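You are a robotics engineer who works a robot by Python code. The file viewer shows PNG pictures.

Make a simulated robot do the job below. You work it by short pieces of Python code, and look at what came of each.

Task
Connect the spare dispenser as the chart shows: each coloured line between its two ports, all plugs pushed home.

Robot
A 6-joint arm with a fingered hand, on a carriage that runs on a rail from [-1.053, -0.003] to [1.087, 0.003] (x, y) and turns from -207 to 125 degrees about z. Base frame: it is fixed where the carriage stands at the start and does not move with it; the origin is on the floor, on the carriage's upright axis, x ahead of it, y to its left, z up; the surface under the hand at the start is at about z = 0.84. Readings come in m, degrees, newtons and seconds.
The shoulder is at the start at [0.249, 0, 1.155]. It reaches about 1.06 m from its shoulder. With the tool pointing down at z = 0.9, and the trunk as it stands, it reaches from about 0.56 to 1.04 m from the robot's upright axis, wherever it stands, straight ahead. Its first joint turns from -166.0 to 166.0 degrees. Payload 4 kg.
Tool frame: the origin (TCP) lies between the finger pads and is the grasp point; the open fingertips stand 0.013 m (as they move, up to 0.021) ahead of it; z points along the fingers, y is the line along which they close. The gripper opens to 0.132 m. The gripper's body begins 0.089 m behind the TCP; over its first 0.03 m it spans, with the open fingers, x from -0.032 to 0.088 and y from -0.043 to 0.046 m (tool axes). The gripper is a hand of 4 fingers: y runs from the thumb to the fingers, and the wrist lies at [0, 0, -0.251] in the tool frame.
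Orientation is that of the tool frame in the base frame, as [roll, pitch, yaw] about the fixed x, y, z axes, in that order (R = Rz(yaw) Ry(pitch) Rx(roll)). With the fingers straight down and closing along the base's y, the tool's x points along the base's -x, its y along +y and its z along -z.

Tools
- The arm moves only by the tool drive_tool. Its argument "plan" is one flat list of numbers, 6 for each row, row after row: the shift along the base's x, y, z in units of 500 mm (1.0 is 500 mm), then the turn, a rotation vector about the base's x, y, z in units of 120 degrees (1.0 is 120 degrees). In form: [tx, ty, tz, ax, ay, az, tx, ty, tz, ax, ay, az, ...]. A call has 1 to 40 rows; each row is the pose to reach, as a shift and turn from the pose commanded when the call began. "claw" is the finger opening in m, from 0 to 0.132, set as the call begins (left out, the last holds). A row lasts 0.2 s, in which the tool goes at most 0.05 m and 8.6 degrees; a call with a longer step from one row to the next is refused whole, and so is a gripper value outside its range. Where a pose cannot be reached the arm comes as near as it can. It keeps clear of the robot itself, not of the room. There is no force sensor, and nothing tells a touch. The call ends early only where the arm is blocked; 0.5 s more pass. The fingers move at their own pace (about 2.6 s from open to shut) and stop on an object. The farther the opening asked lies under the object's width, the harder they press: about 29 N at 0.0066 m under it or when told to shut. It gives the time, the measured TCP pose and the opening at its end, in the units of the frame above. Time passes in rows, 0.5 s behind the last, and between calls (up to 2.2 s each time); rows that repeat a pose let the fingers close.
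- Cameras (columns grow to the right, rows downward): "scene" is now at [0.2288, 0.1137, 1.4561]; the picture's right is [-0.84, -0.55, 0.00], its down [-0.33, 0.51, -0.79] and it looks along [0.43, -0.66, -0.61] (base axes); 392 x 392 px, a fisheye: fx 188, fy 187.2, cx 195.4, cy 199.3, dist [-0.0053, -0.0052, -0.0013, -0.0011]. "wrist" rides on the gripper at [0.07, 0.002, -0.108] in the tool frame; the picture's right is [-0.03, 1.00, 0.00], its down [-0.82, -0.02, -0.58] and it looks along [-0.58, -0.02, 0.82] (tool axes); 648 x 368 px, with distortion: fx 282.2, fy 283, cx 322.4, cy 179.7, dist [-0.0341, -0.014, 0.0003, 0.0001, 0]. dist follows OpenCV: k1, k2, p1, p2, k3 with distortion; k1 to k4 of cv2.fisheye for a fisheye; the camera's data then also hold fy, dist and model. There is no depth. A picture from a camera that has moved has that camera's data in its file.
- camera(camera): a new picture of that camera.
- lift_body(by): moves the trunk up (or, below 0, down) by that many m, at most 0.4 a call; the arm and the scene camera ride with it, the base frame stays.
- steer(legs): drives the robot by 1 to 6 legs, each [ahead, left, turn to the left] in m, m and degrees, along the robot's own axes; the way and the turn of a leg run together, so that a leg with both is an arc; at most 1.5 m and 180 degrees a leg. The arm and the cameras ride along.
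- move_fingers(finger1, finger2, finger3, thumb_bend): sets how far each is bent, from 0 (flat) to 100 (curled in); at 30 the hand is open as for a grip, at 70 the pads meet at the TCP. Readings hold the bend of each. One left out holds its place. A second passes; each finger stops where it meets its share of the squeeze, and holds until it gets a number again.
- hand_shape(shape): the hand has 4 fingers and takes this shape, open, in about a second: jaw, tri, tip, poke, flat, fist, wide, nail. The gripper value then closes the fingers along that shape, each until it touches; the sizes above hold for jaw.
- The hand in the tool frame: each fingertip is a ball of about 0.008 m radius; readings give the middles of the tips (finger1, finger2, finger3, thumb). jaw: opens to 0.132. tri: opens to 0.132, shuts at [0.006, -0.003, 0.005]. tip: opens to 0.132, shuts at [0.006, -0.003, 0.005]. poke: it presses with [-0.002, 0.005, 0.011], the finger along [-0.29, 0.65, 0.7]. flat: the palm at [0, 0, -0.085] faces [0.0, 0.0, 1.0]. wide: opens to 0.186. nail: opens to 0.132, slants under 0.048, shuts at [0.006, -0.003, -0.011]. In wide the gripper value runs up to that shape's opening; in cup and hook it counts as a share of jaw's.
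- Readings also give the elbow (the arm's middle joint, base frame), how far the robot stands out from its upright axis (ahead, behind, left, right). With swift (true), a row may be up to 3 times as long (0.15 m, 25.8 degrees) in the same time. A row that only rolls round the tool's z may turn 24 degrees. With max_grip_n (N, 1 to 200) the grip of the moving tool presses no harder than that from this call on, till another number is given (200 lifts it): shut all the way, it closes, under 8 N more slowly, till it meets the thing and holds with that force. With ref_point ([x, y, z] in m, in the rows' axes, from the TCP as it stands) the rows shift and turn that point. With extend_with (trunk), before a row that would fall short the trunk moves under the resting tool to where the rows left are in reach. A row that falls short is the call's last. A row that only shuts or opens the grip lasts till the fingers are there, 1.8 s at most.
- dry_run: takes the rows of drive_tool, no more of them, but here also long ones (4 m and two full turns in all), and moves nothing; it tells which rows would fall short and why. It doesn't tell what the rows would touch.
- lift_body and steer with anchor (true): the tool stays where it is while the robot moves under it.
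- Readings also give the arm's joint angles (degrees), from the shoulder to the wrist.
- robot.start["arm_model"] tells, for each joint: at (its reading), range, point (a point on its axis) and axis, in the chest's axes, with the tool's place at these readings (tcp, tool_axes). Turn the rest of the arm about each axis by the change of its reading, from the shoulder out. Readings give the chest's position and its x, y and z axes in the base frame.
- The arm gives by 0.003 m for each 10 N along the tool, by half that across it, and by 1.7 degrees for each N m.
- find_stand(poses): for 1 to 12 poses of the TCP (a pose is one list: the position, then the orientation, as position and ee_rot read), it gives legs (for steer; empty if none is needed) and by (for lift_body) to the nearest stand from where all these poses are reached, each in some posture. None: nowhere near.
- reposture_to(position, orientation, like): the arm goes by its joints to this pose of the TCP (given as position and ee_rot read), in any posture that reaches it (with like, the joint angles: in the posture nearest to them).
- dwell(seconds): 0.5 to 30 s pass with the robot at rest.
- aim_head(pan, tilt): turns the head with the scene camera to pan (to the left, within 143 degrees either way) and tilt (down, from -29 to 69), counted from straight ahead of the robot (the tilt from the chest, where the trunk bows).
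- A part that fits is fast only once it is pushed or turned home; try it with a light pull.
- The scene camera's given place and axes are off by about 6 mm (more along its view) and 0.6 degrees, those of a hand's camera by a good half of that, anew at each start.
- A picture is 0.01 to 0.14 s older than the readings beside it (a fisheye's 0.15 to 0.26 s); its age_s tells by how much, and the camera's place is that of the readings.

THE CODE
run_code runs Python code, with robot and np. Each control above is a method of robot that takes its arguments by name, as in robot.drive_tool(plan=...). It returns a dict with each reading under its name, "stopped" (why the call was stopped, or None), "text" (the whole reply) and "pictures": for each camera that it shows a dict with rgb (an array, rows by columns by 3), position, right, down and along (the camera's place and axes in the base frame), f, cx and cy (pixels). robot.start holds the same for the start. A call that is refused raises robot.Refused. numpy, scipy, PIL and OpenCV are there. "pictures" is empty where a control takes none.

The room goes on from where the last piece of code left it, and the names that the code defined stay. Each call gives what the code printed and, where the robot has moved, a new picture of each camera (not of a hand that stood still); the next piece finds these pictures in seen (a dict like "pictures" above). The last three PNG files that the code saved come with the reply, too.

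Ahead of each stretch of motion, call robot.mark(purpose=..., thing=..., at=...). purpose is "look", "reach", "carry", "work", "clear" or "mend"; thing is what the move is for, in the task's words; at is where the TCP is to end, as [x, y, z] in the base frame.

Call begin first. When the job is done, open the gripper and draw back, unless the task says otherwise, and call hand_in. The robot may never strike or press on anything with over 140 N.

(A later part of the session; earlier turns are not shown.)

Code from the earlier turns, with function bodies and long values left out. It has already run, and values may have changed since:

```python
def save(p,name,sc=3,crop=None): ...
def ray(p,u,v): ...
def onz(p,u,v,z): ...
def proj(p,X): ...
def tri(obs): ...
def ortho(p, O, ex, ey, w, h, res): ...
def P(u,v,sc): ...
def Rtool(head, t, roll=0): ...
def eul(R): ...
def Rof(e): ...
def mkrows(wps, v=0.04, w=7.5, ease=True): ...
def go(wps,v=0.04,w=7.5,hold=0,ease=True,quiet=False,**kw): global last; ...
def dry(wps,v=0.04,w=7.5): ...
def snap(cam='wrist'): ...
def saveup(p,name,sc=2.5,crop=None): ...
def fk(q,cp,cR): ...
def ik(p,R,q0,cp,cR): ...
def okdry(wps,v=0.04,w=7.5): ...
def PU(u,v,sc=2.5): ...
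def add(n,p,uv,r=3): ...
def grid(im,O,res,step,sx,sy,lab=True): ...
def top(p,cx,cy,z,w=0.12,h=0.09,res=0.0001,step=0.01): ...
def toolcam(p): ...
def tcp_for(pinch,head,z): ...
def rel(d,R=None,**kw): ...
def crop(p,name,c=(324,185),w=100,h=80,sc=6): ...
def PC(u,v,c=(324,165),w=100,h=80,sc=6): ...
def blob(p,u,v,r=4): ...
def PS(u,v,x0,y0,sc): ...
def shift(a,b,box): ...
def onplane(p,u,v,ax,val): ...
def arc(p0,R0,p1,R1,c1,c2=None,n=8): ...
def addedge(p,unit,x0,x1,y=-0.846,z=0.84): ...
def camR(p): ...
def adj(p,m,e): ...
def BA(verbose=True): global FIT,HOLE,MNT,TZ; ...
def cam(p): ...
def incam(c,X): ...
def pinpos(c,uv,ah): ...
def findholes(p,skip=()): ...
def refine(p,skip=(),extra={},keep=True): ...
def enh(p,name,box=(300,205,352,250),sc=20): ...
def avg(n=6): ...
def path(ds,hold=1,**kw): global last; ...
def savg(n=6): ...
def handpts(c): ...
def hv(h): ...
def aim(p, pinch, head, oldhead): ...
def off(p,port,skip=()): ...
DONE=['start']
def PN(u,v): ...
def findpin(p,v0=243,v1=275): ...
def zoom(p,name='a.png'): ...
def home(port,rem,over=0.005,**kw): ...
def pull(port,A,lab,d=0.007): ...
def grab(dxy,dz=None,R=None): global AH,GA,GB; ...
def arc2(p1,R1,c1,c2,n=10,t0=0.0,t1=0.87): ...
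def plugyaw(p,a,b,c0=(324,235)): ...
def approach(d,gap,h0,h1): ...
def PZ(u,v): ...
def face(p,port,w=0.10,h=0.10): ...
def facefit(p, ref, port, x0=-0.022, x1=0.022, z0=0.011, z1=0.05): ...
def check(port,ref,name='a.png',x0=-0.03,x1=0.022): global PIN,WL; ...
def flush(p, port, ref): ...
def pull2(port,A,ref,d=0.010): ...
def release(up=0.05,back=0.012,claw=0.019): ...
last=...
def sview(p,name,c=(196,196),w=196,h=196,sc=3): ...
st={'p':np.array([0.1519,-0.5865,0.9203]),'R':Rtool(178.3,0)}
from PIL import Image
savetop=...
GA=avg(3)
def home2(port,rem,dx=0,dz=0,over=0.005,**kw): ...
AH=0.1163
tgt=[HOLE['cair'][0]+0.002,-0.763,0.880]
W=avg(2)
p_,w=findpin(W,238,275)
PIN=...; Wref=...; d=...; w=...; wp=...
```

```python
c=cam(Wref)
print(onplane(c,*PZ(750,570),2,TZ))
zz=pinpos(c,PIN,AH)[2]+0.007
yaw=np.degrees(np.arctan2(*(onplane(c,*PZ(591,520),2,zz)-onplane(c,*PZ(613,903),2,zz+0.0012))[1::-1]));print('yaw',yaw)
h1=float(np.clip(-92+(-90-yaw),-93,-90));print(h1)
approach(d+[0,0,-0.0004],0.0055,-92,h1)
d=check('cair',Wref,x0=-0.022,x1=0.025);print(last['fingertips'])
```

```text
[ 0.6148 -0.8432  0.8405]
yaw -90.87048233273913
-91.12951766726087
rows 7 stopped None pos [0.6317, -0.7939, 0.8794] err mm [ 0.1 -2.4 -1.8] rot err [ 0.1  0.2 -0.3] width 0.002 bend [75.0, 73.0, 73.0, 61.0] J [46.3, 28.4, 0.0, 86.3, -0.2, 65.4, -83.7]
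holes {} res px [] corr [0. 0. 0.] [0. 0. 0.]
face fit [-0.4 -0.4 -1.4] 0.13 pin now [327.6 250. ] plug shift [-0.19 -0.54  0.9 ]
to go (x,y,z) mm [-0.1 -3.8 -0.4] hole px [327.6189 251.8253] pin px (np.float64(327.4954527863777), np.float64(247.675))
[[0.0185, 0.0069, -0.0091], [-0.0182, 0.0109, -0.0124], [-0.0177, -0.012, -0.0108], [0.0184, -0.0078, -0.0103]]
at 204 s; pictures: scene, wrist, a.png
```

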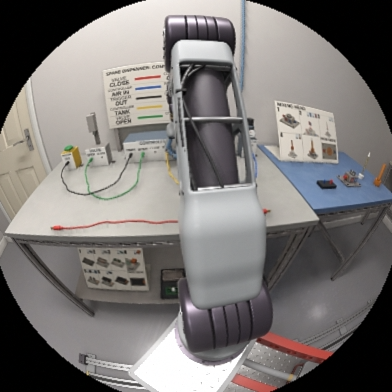

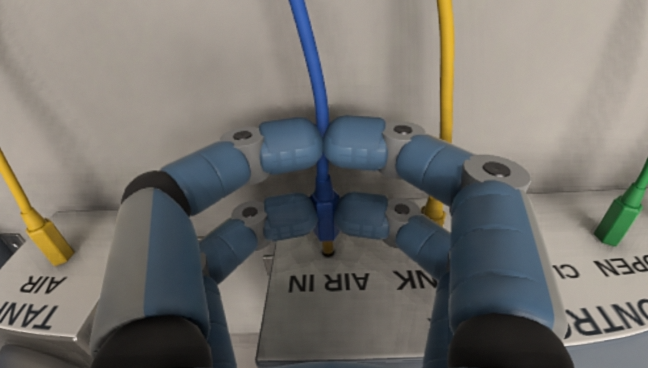

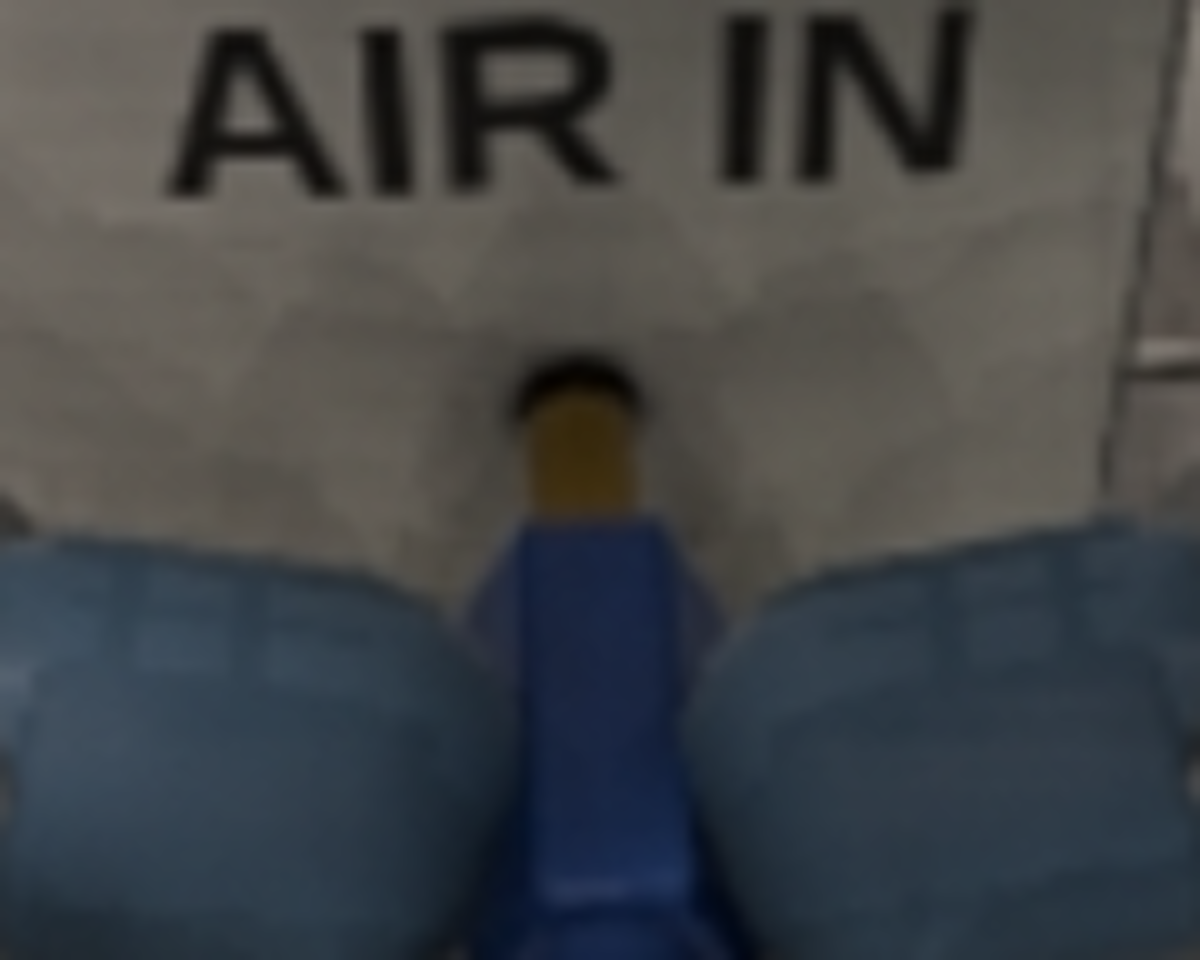

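```python
robot.mark(purpose="work",thing="push the blue plug home in CONTROLLER AIR IN",at=[float(a) for a in st['p']+[0,-0.022,0]])
path([[0,-0.002,0],[0,-0.004,0],[0,-0.006,0],[0,-0.0075,0]],hold=0)
d=check('cair',Wref,x0=-0.022,x1=0.025)
```

```text
stopped None cmd [ 0.6316 -0.799   0.8812] pos [0.6318, -0.799, 0.8791] rot [-179.8, -0.1, 88.6] width 0.002 bend [75.0, 73.0, 73.0, 61.0]
holes {} res px [] corr [0. 0. 0.] [0. 0. 0.]
face fit [-0.7 -0.  -1.2] 0.15 pin now [  nan 243.8] plug shift [1.61 7.78 0.8 ]
to go (x,y,z) mm [ 0.3  1.7 -1.1] hole px [327.9331 243.857 ] pin px (np.float64(327.4954527863777), np.float64(247.675))
at 205 s; pictures: scene, wrist, a.png
```

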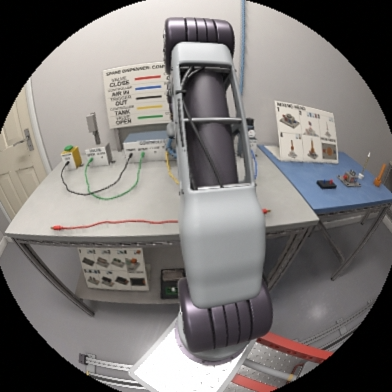

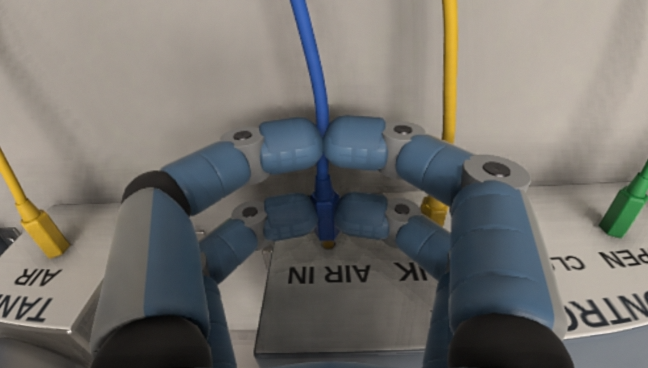

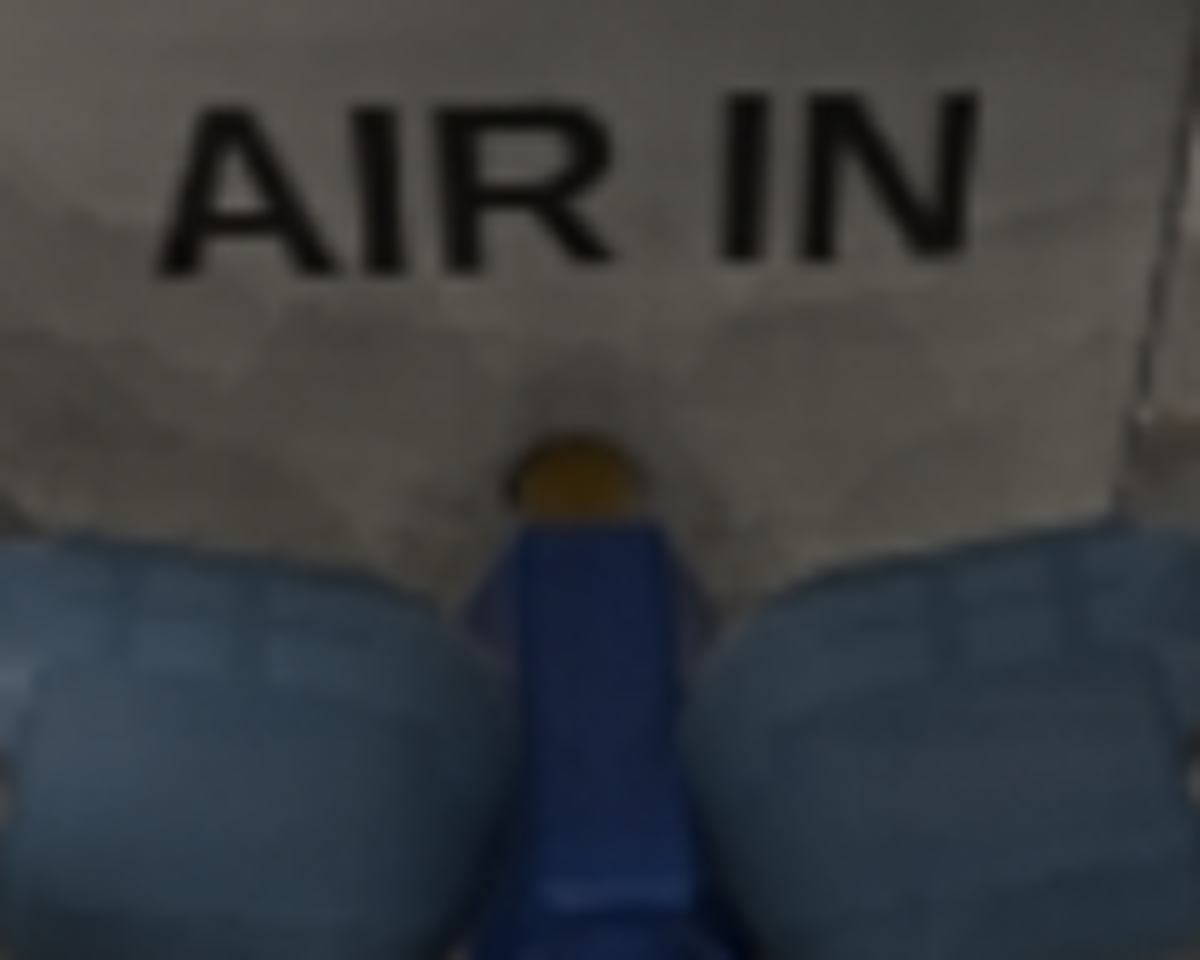

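```python
A=home2('cair',0.0105,0.0,-0.0008,max_grip_n=18)
```

```text
stopped None cmd [ 0.6316 -0.8145  0.8804] pos [0.631, -0.8107, 0.878] rot [-179.9, -0.1, 88.7] width 0.0008 bend [75.0, 73.0, 73.0, 61.0]
holes {} res px [] corr [0. 0. 0.] [0. 0. 0.]
fit 0.26 ridge end if flush (zoom px) [np.float64(583.4567009272553)] [np.float64(508.8455403625585)]
to go (x,y,z) mm [ 0.2 12.7  0.4] hole px [326.9982 231.3062] pin px (np.float64(327.4954527863777), np.float64(247.675))
cmd-cam y -0.07421383429402151 flat top edge if flush 522.7613251915805 [[0.0185, 0.0069, -0.0091], [-0.0182, 0.0109, -0.0124], [-0.0182, -0.011, -0.0105], [0.0184, -0.0078, -0.0103]]
at 206 s; pictures: scene, wrist, a.png
```

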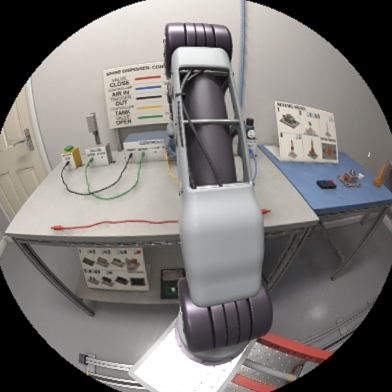

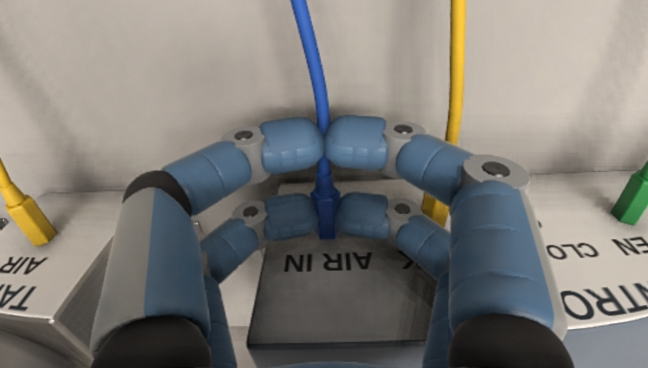

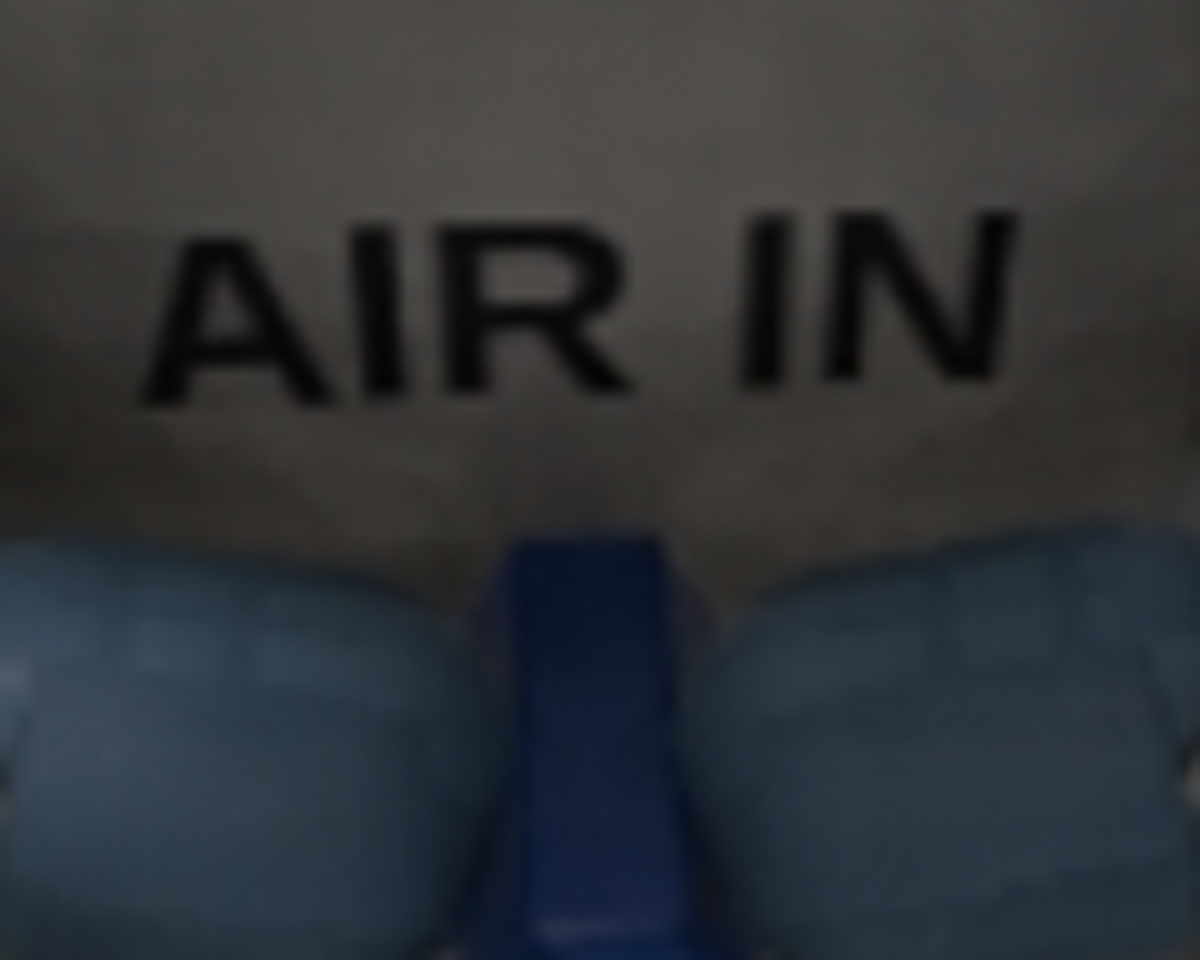

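```python
B=pull2('cair',A,Wref)
S=savg(5)
im=top(S,0.98,-0.50,TZ+0.006,0.3,0.2,0.0003,0.02);(im if hasattr(im,'save') else Image.fromarray(im)).save('a.png')
print('red far by wrist earlier', onplane(cam(GA),358,368,2,TZ+0.006))
```

```text
stopped None cmd [ 0.6316 -0.8045  0.8804] pos [0.6309, -0.8086, 0.8787] rot [-179.8, 0.3, 88.7] width 0.0008 bend [74.0, 73.0, 73.0, 61.0]
holes {} res px [] corr [0. 0. 0.] [0. 0. 0.]
fit 0.25 ridge end if flush (zoom px) [np.float64(578.5303813911014)] [np.float64(494.6348274760163)]
to go (x,y,z) mm [ 0.4 10.  -1.2] hole px [327.4719 232.7572] pin px (np.float64(327.4954527863777), np.float64(247.675))
cmd-cam y -0.06690355204266418 plug [0.38 1.01 0.96] label [0.59 1.32 0.98] [[0.0177, 0.0067, -0.009], [-0.0182, 0.0115, -0.0111], [-0.0182, -0.0122, -0.0114], [0.0184, -0.0078, -0.0103]]
red far by wrist earlier [ 0.9471 -0.4492  0.8465]
at 207 s; pictures: scene, wrist, b.png, a.png
```

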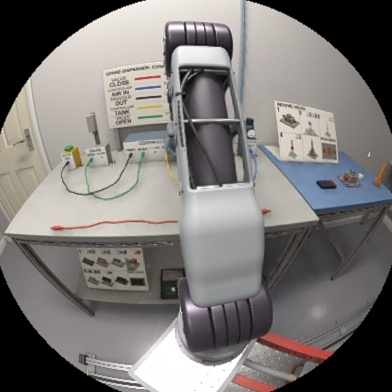

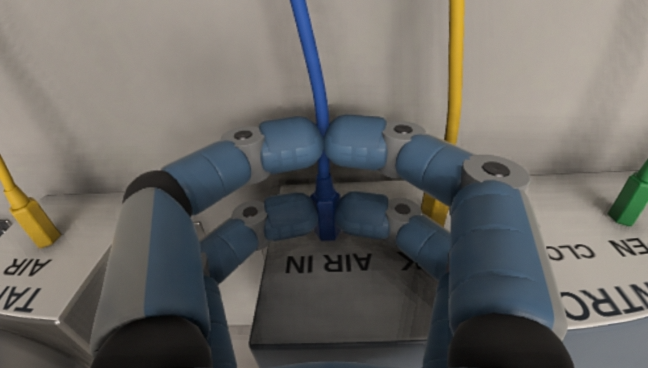

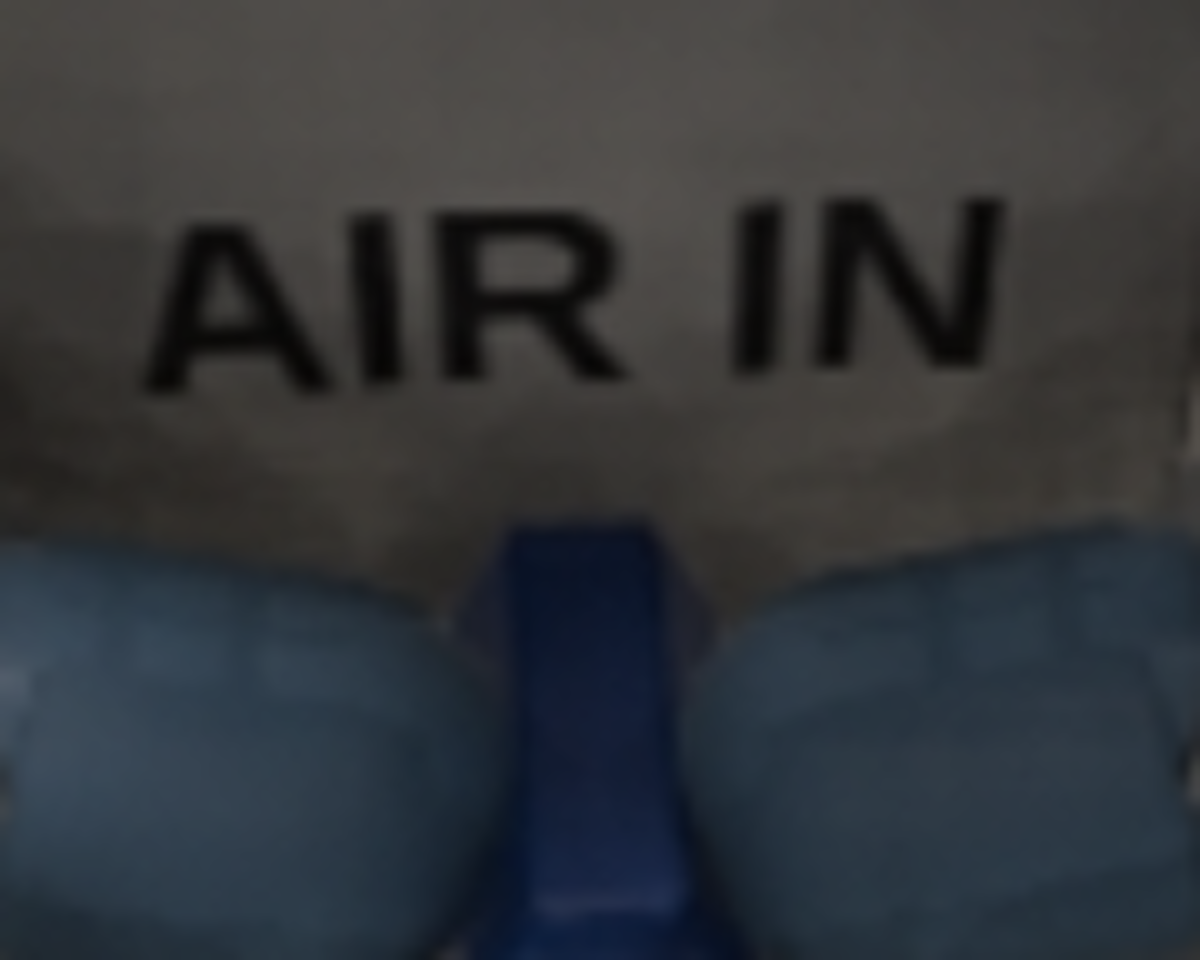

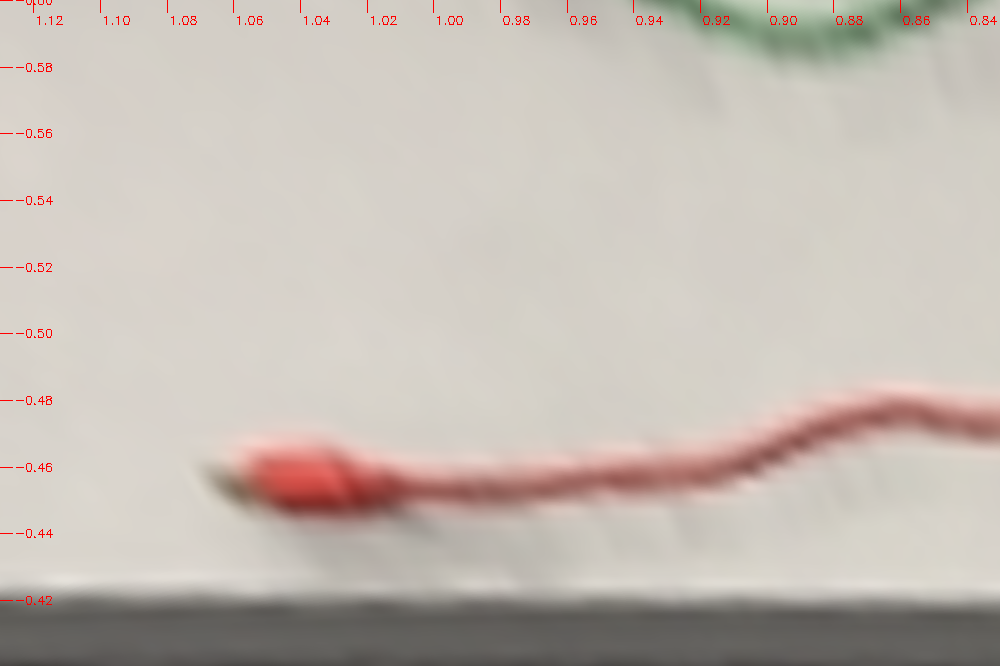

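```python
DONE.append('cair')
release(up=0.045,back=0.015,claw=0.019)
robot.mark(purpose="reach",thing="red line's far plug",at=[1.003,-0.450,0.839])
wp=arc2([0.822,-0.451,0.886],Rtool(-1,0),[0.65,-0.68,0.935],[0.74,-0.48,0.915],n=12,t0=0.08,t1=1.0)
if okdry(wp):
    go(wp,v=0.04,w=8.2,claw=0.022)
    e0=np.array(last['position'])-st['p']
    r=robot.steer(legs=[[0.1403,0.1128,0]]);last=r
    print({k:r[k] for k in ['stopped','position','ee_rot','robot x, y, heading','chest position','chest axes','joint angles']})
    W=avg(3);refine(W,skip=DONE,keep=False);saveup(W,'b.png',2)
    print(handpts(cam(W)));savetop(W,1.015,-0.45)
```

```text
stopped None cmd [ 0.6316 -0.7895  0.9254] pos [0.6304, -0.791, 0.9218] rot [-179.8, 0.1, 88.7] width 0.018 bend [70.0, 70.0, 70.0, 54.0]
rows 14 stopped None pos [0.8221, -0.452, 0.8837] err mm [ 0.1 -1.  -2.3] rot err [-0.3  0.2 -0.1] width 0.0215 bend [69.0, 69.0, 69.0, 53.0] J [7.3, -2.8, 0.0, 128.7, -0.4, 54.2, -134.8]
{'stopped': None, 'position': [0.9988, -0.4501, 0.8833], 'ee_rot': [-179.8, -0.2, 178.9], 'robot x, y, heading': [0.512, 0.002, -38.7], 'chest position': [0.7585, -0.1992, 0.8975], 'chest axes': [[0.7789, -0.6271, 0.0], [0.6271, 0.7789, 0.0], [0.0, 0.0, 1.0]], 'joint angles': [7.4, -2.8, 0.0, 128.7, -0.3, 54.2, -134.9]}
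holes {} res px [] corr [0. 0. 0.] [0. 0. 0.]
(array([ 1.019 , -0.4511,  0.8784]), array([ 0.9831, -0.4496,  0.8786]))
at 214 s; pictures: scene, wrist, b.png, a.png
```

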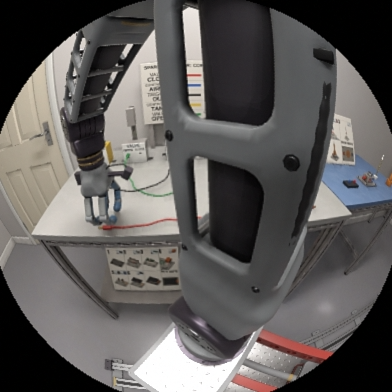

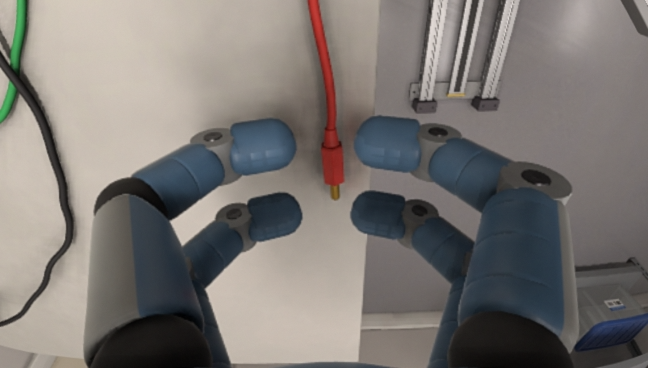

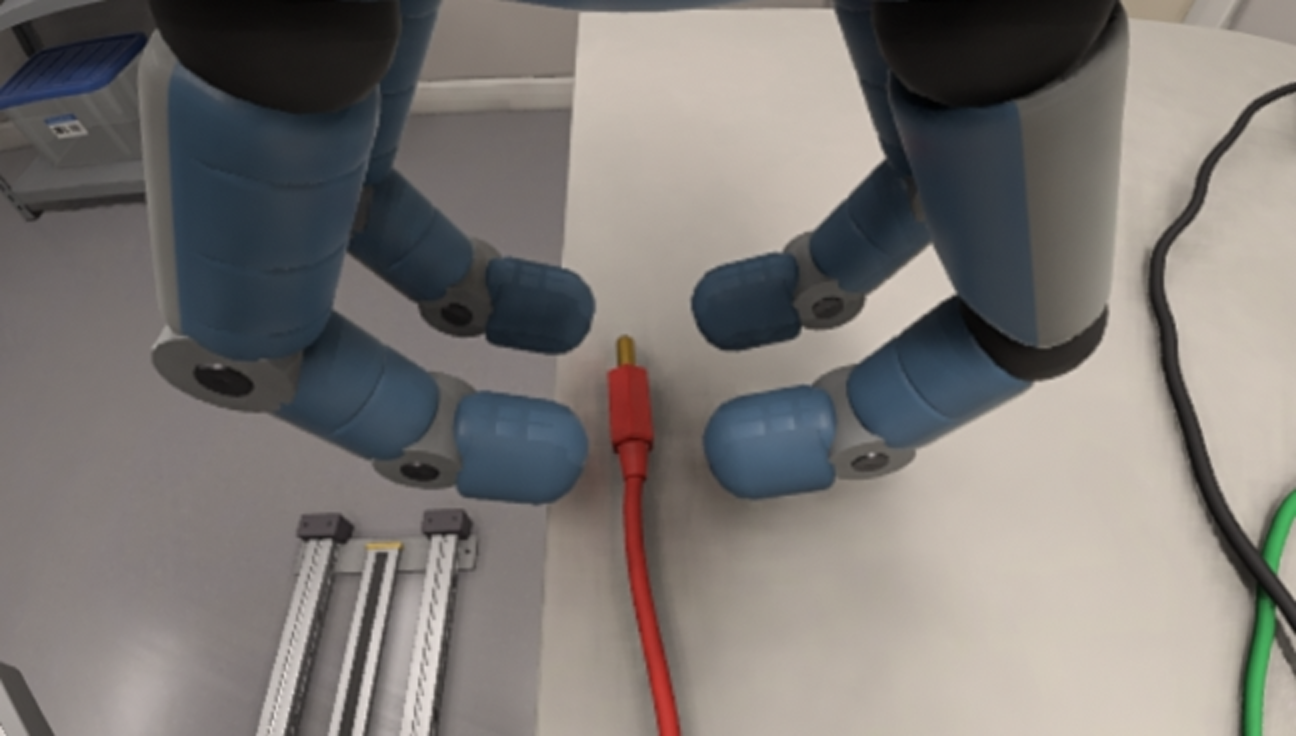

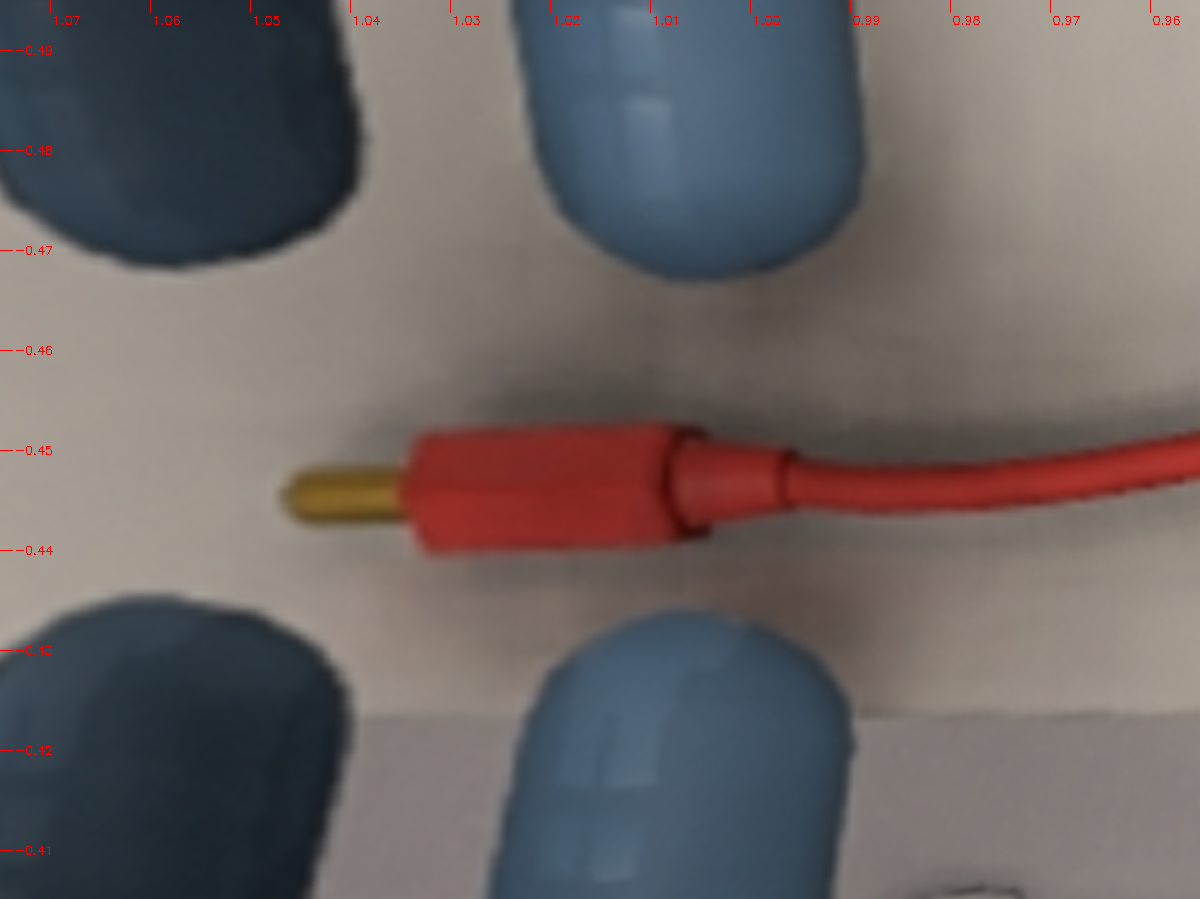

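```python
st={'p':np.array([0.9987,-0.4491,0.8859]),'R':Rtool(-1,0)}
grab([-0.0042,0.0035],0.8386-st['p'][2],Rtool(2,0))
```

```text
rows 6 stopped None pos [0.9939, -0.4483, 0.8367] err mm [-0.6 -2.7 -1.9] rot err [-0.1  0.2 -0.4] width 0.0215 bend [69.0, 69.0, 69.0, 53.0] J [7.8, 0.4, 0.0, 133.6, -0.4, 46.1, -137.9]
(array([ 1.0134, -0.4462,  0.8333]), array([ 0.9775, -0.4464,  0.8335]))
rows 5 stopped None pos [0.994, -0.4484, 0.8368] err mm [-0.5 -2.8 -1.8] rot err [-0.1  0.3 -0.4] width 0.003 bend [74.0, 73.0, 73.0, 61.0] J [7.7, 0.5, 0.0, 133.5, -0.4, 46.1, -137.9]
holes {} res px [] corr [0. 0. 0.] [0. 0. 0.]
(array([ 1.0135, -0.4463,  0.8333]), array([ 0.9775, -0.4465,  0.8336])) [[0.0179, 0.0082, -0.0095], [-0.0183, 0.0112, -0.0105], [-0.0178, -0.0122, -0.0118], [0.0177, -0.0084, -0.0093]]
pin (np.float64(329.56808875608675), np.float64(258.175)) 8.82421875 AH 0.11940062656538605
at 218 s; pictures: scene, wrist, a.png, b.png
```

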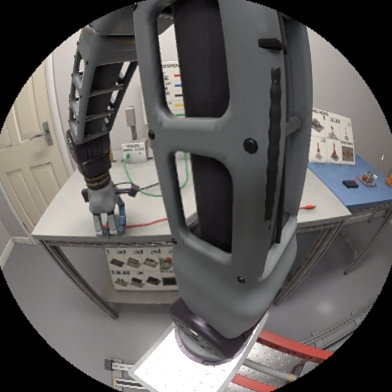

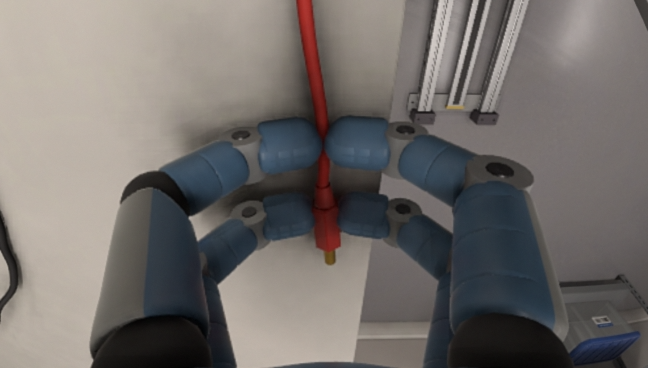

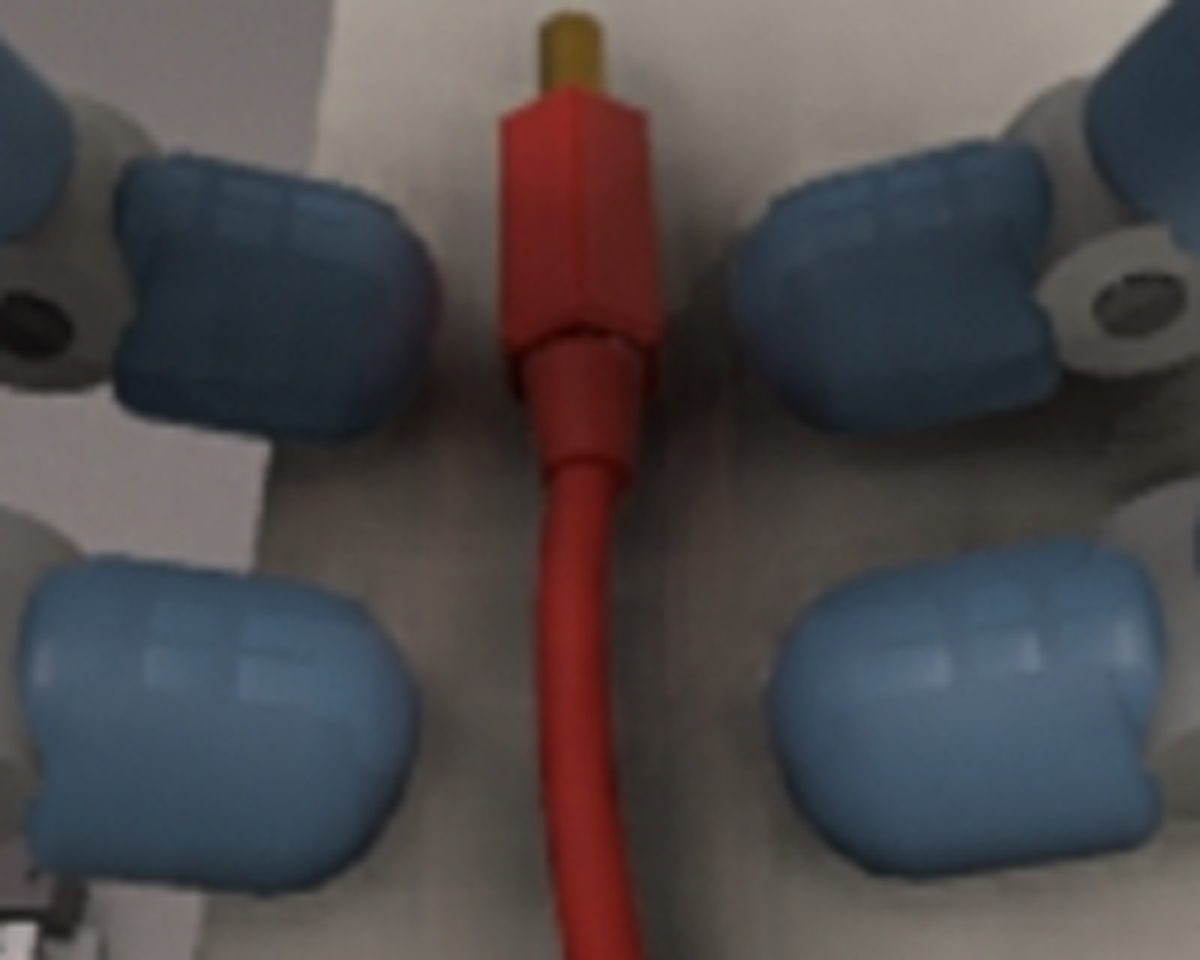

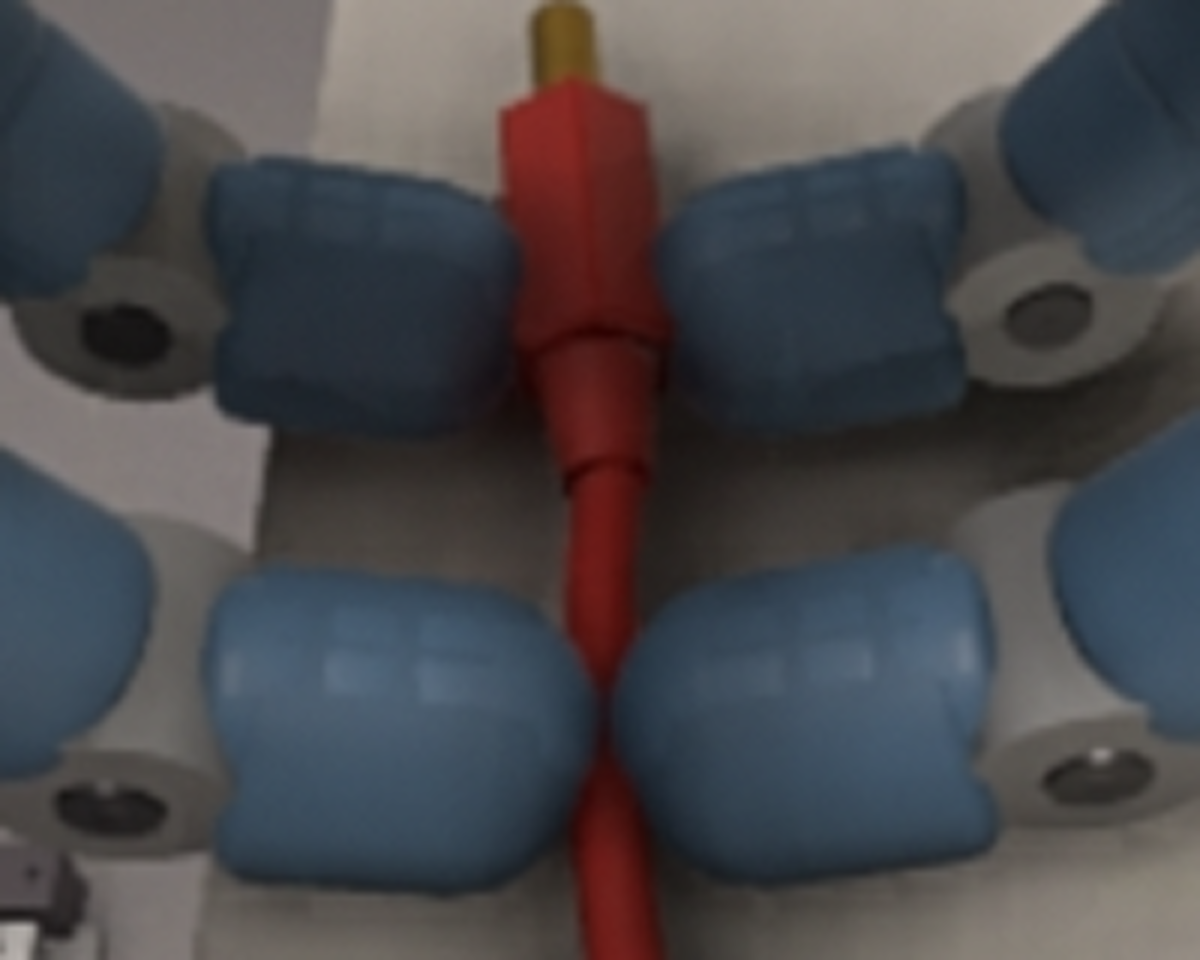

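```python
AH=0.1197
tgt=[HOLE['vclose'][0]+0.001,-0.760,0.876]
robot.mark(purpose="carry",thing="red plug to VALVE CLOSE",at=[float(a) for a in tgt])
path([[0,0,0.004],[0,-0.001,0.011],[0,-0.004,0.019],[0,-0.010,0.027]],hold=0)
W=avg(2);p_,w=findpin(W,245,280);print(p_,w,last['fingertips']);crop(W,'b.png',(324,190))
if 248<p_[1]<266:
    wp=arc2(tgt,Rtool(-92,0),[0.995,-0.55,0.915],[0.978,-0.64,0.90],n=12,t0=0.05,t1=0.88)
    if okdry(wp):
        go(wp,v=0.028,hold=1,max_grip_n=14)
        Wref=avg(3);h=findholes(Wref,skip=DONE);c=cam(Wref)
        for n,(uv,m) in h.items(): print(n,uv,m,np.round((onplane(c,*uv,1,HOLE[n][1])-HOLE[n])*1000,1))
        refine(Wref,skip=DONE,keep=False);PIN,w=findpin(Wref,245,280);print(PIN,w,last['fingertips']);d=off(Wref,'vclose');zoom(Wref,'a.png')
        S=savg(4);sview(S,'s.png',(220,200),120,60,6)
```

```text
stopped None cmd [ 0.9945 -0.4556  0.8656] pos [0.9937, -0.458, 0.8646] rot [-179.9, -0.2, -178.4] width 0.0029 bend [74.0, 73.0, 73.0, 61.0]
(np.float64(329.59942810457517), np.float64(258.675)) 8.96484375 [[0.0179, 0.0082, -0.0095], [-0.0183, 0.0112, -0.0105], [-0.0178, -0.0122, -0.0118], [0.0177, -0.0084, -0.0093]]
rows 17 stopped None pos [0.9779, -0.7606, 0.8748] err mm [-1.6 -0.6 -1.2] rot err [0.2 0.2 0.2] width 0.0012 bend [75.0, 73.0, 73.0, 61.0] J [29.9, 29.7, 0.0, 84.8, -0.1, 65.9, -66.8]
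vclose [332.9041 292.8258] 0.984 [-0.   0.   1.1]
holes {'vclose': 0.984} res px [ 0. -0.] corr [ 0.   0.4 -0.7] [ 0.02 -0.    0.  ]
(np.float64(329.49117835757056), np.float64(259.425)) 9.1328125 [[0.0182, 0.0076, -0.0099], [-0.0183, 0.0114, -0.0108], [-0.0178, -0.0122, -0.0118], [0.0184, -0.0074, -0.0095]]
to go (x,y,z) mm [  0.7 -32.1  -1.2] hole px [332.9052 292.7913] pin px (np.float64(329.49117835757056), np.float64(259.425))
at 223 s; pictures: scene, wrist, b.png, a.png, s.png
```

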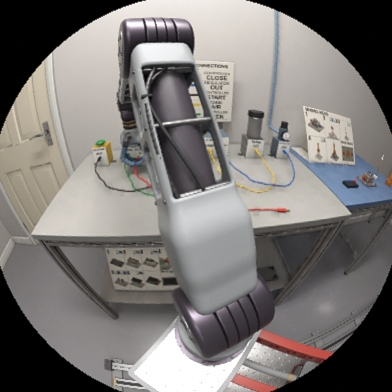

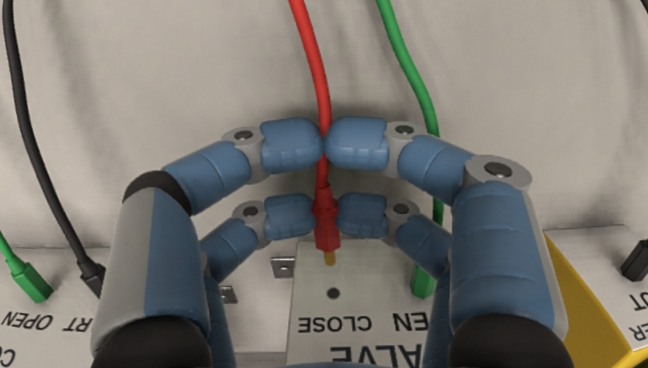

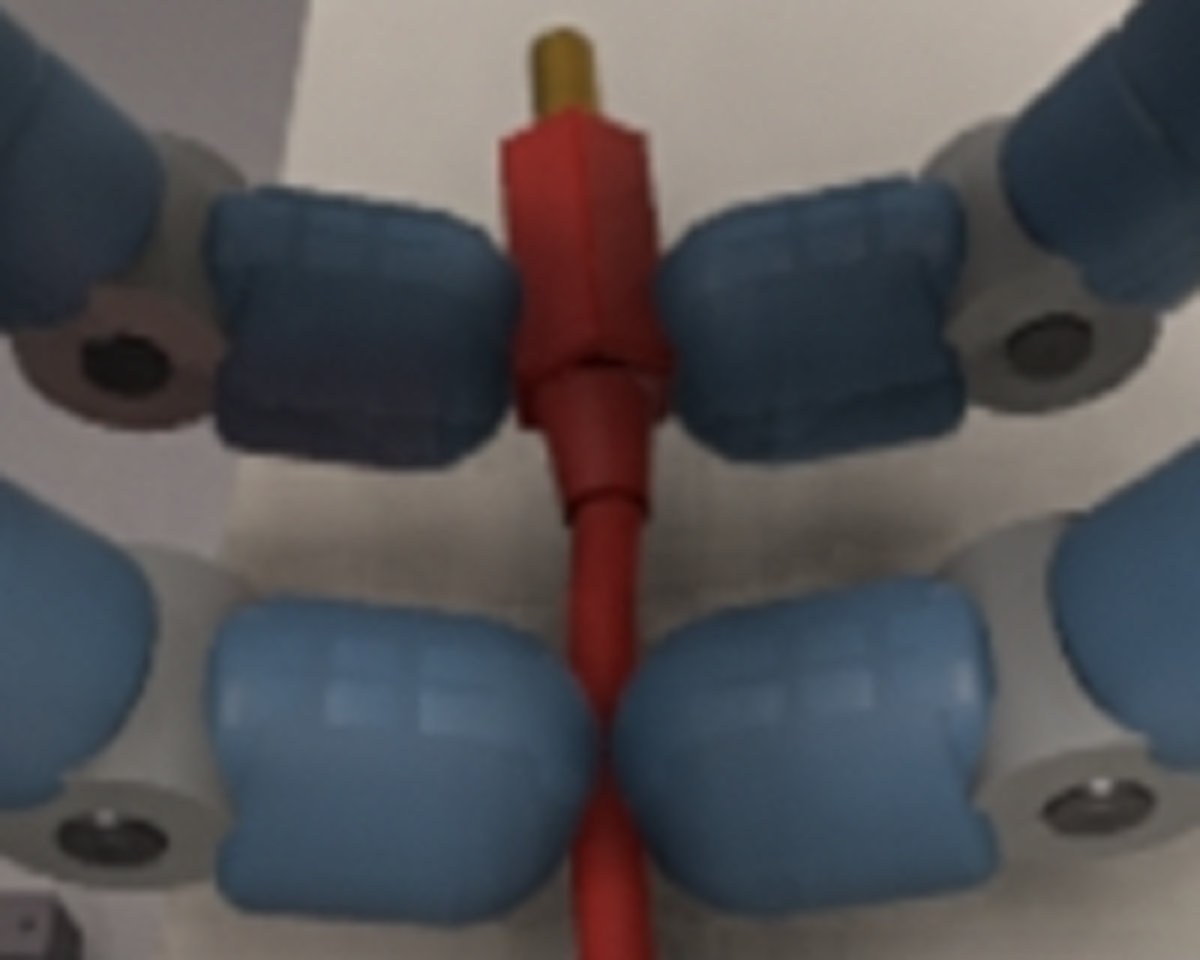

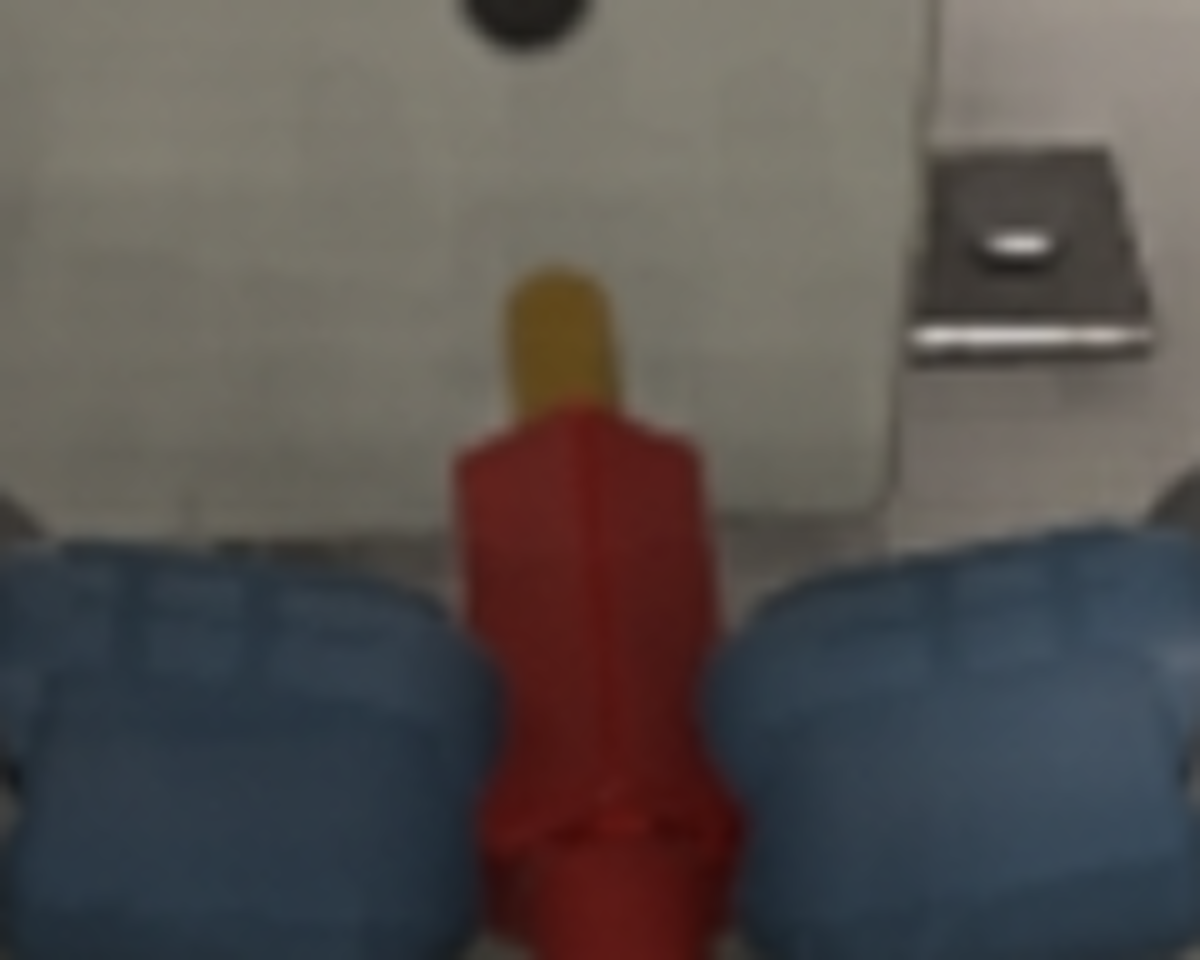

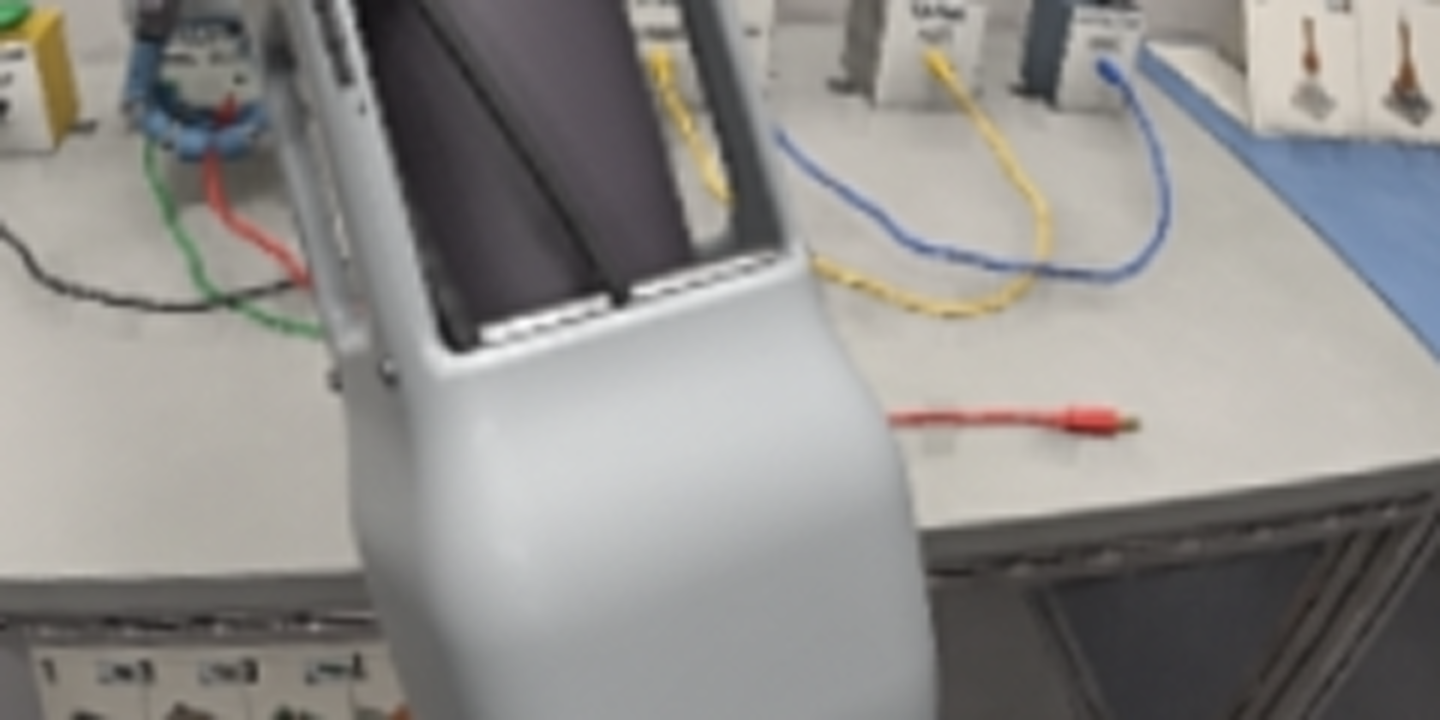

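```python
c=cam(Wref)
ft=[onplane(c,*PZ(*uv),2,TZ) for uv in [(300,540),(420,535),(760,517),(850,513)]];print(np.round(ft,4))
zz=pinpos(c,PIN,AH)[2]+0.0065
yaw=np.degrees(np.arctan2(*(onplane(c,*PZ(580,405),2,zz)-onplane(c,*PZ(618,812),2,zz-0.0008))[1::-1]));print('yaw',yaw)
h1=float(np.clip(-92+(-90-yaw),-93,-90));print(h1)
if abs(np.mean(ft,0)[1]-HOLE['vclose'][1])<0.0016:
    approach(d+[0,0,0.0003],0.006,-92,h1)
    d=check('vclose',Wref,x0=-0.022,x1=0.025);print(last['fingertips'])
```

```text
[[ 0.9958 -0.8433  0.8405]
 [ 0.9872 -0.8433  0.8405]
 [ 0.9626 -0.8438  0.8405]
 [ 0.956  -0.8439  0.8405]]
yaw -88.97828492032608
-93.0
rows 6 stopped None pos [0.9803, -0.7874, 0.8735] err mm [-0.7 -1.3 -1.6] rot err [0.3 0.3 0.2] width 0.0012 bend [75.0, 73.0, 73.0, 61.0] J [30.6, 33.4, 0.0, 78.8, -0.1, 68.3, -66.5]
holes {} res px [] corr [0. 0. 0.] [0. 0. 0.]
face fit [ 0.4 -1.4 -1.3] 0.13 pin now [329.5 259.9] plug shift [ 0.11 -0.47  0.95]
to go (x,y,z) mm [-0.5 -5.2  0.3] hole px [329.2553 266.2786] pin px (np.float64(329.49117835757056), np.float64(259.425))
[[0.0182, 0.0076, -0.0099], [-0.0183, 0.0114, -0.0108], [-0.0178, -0.0122, -0.0118], [0.0184, -0.0074, -0.0095]]
at 224 s; pictures: scene, wrist, a.png
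```

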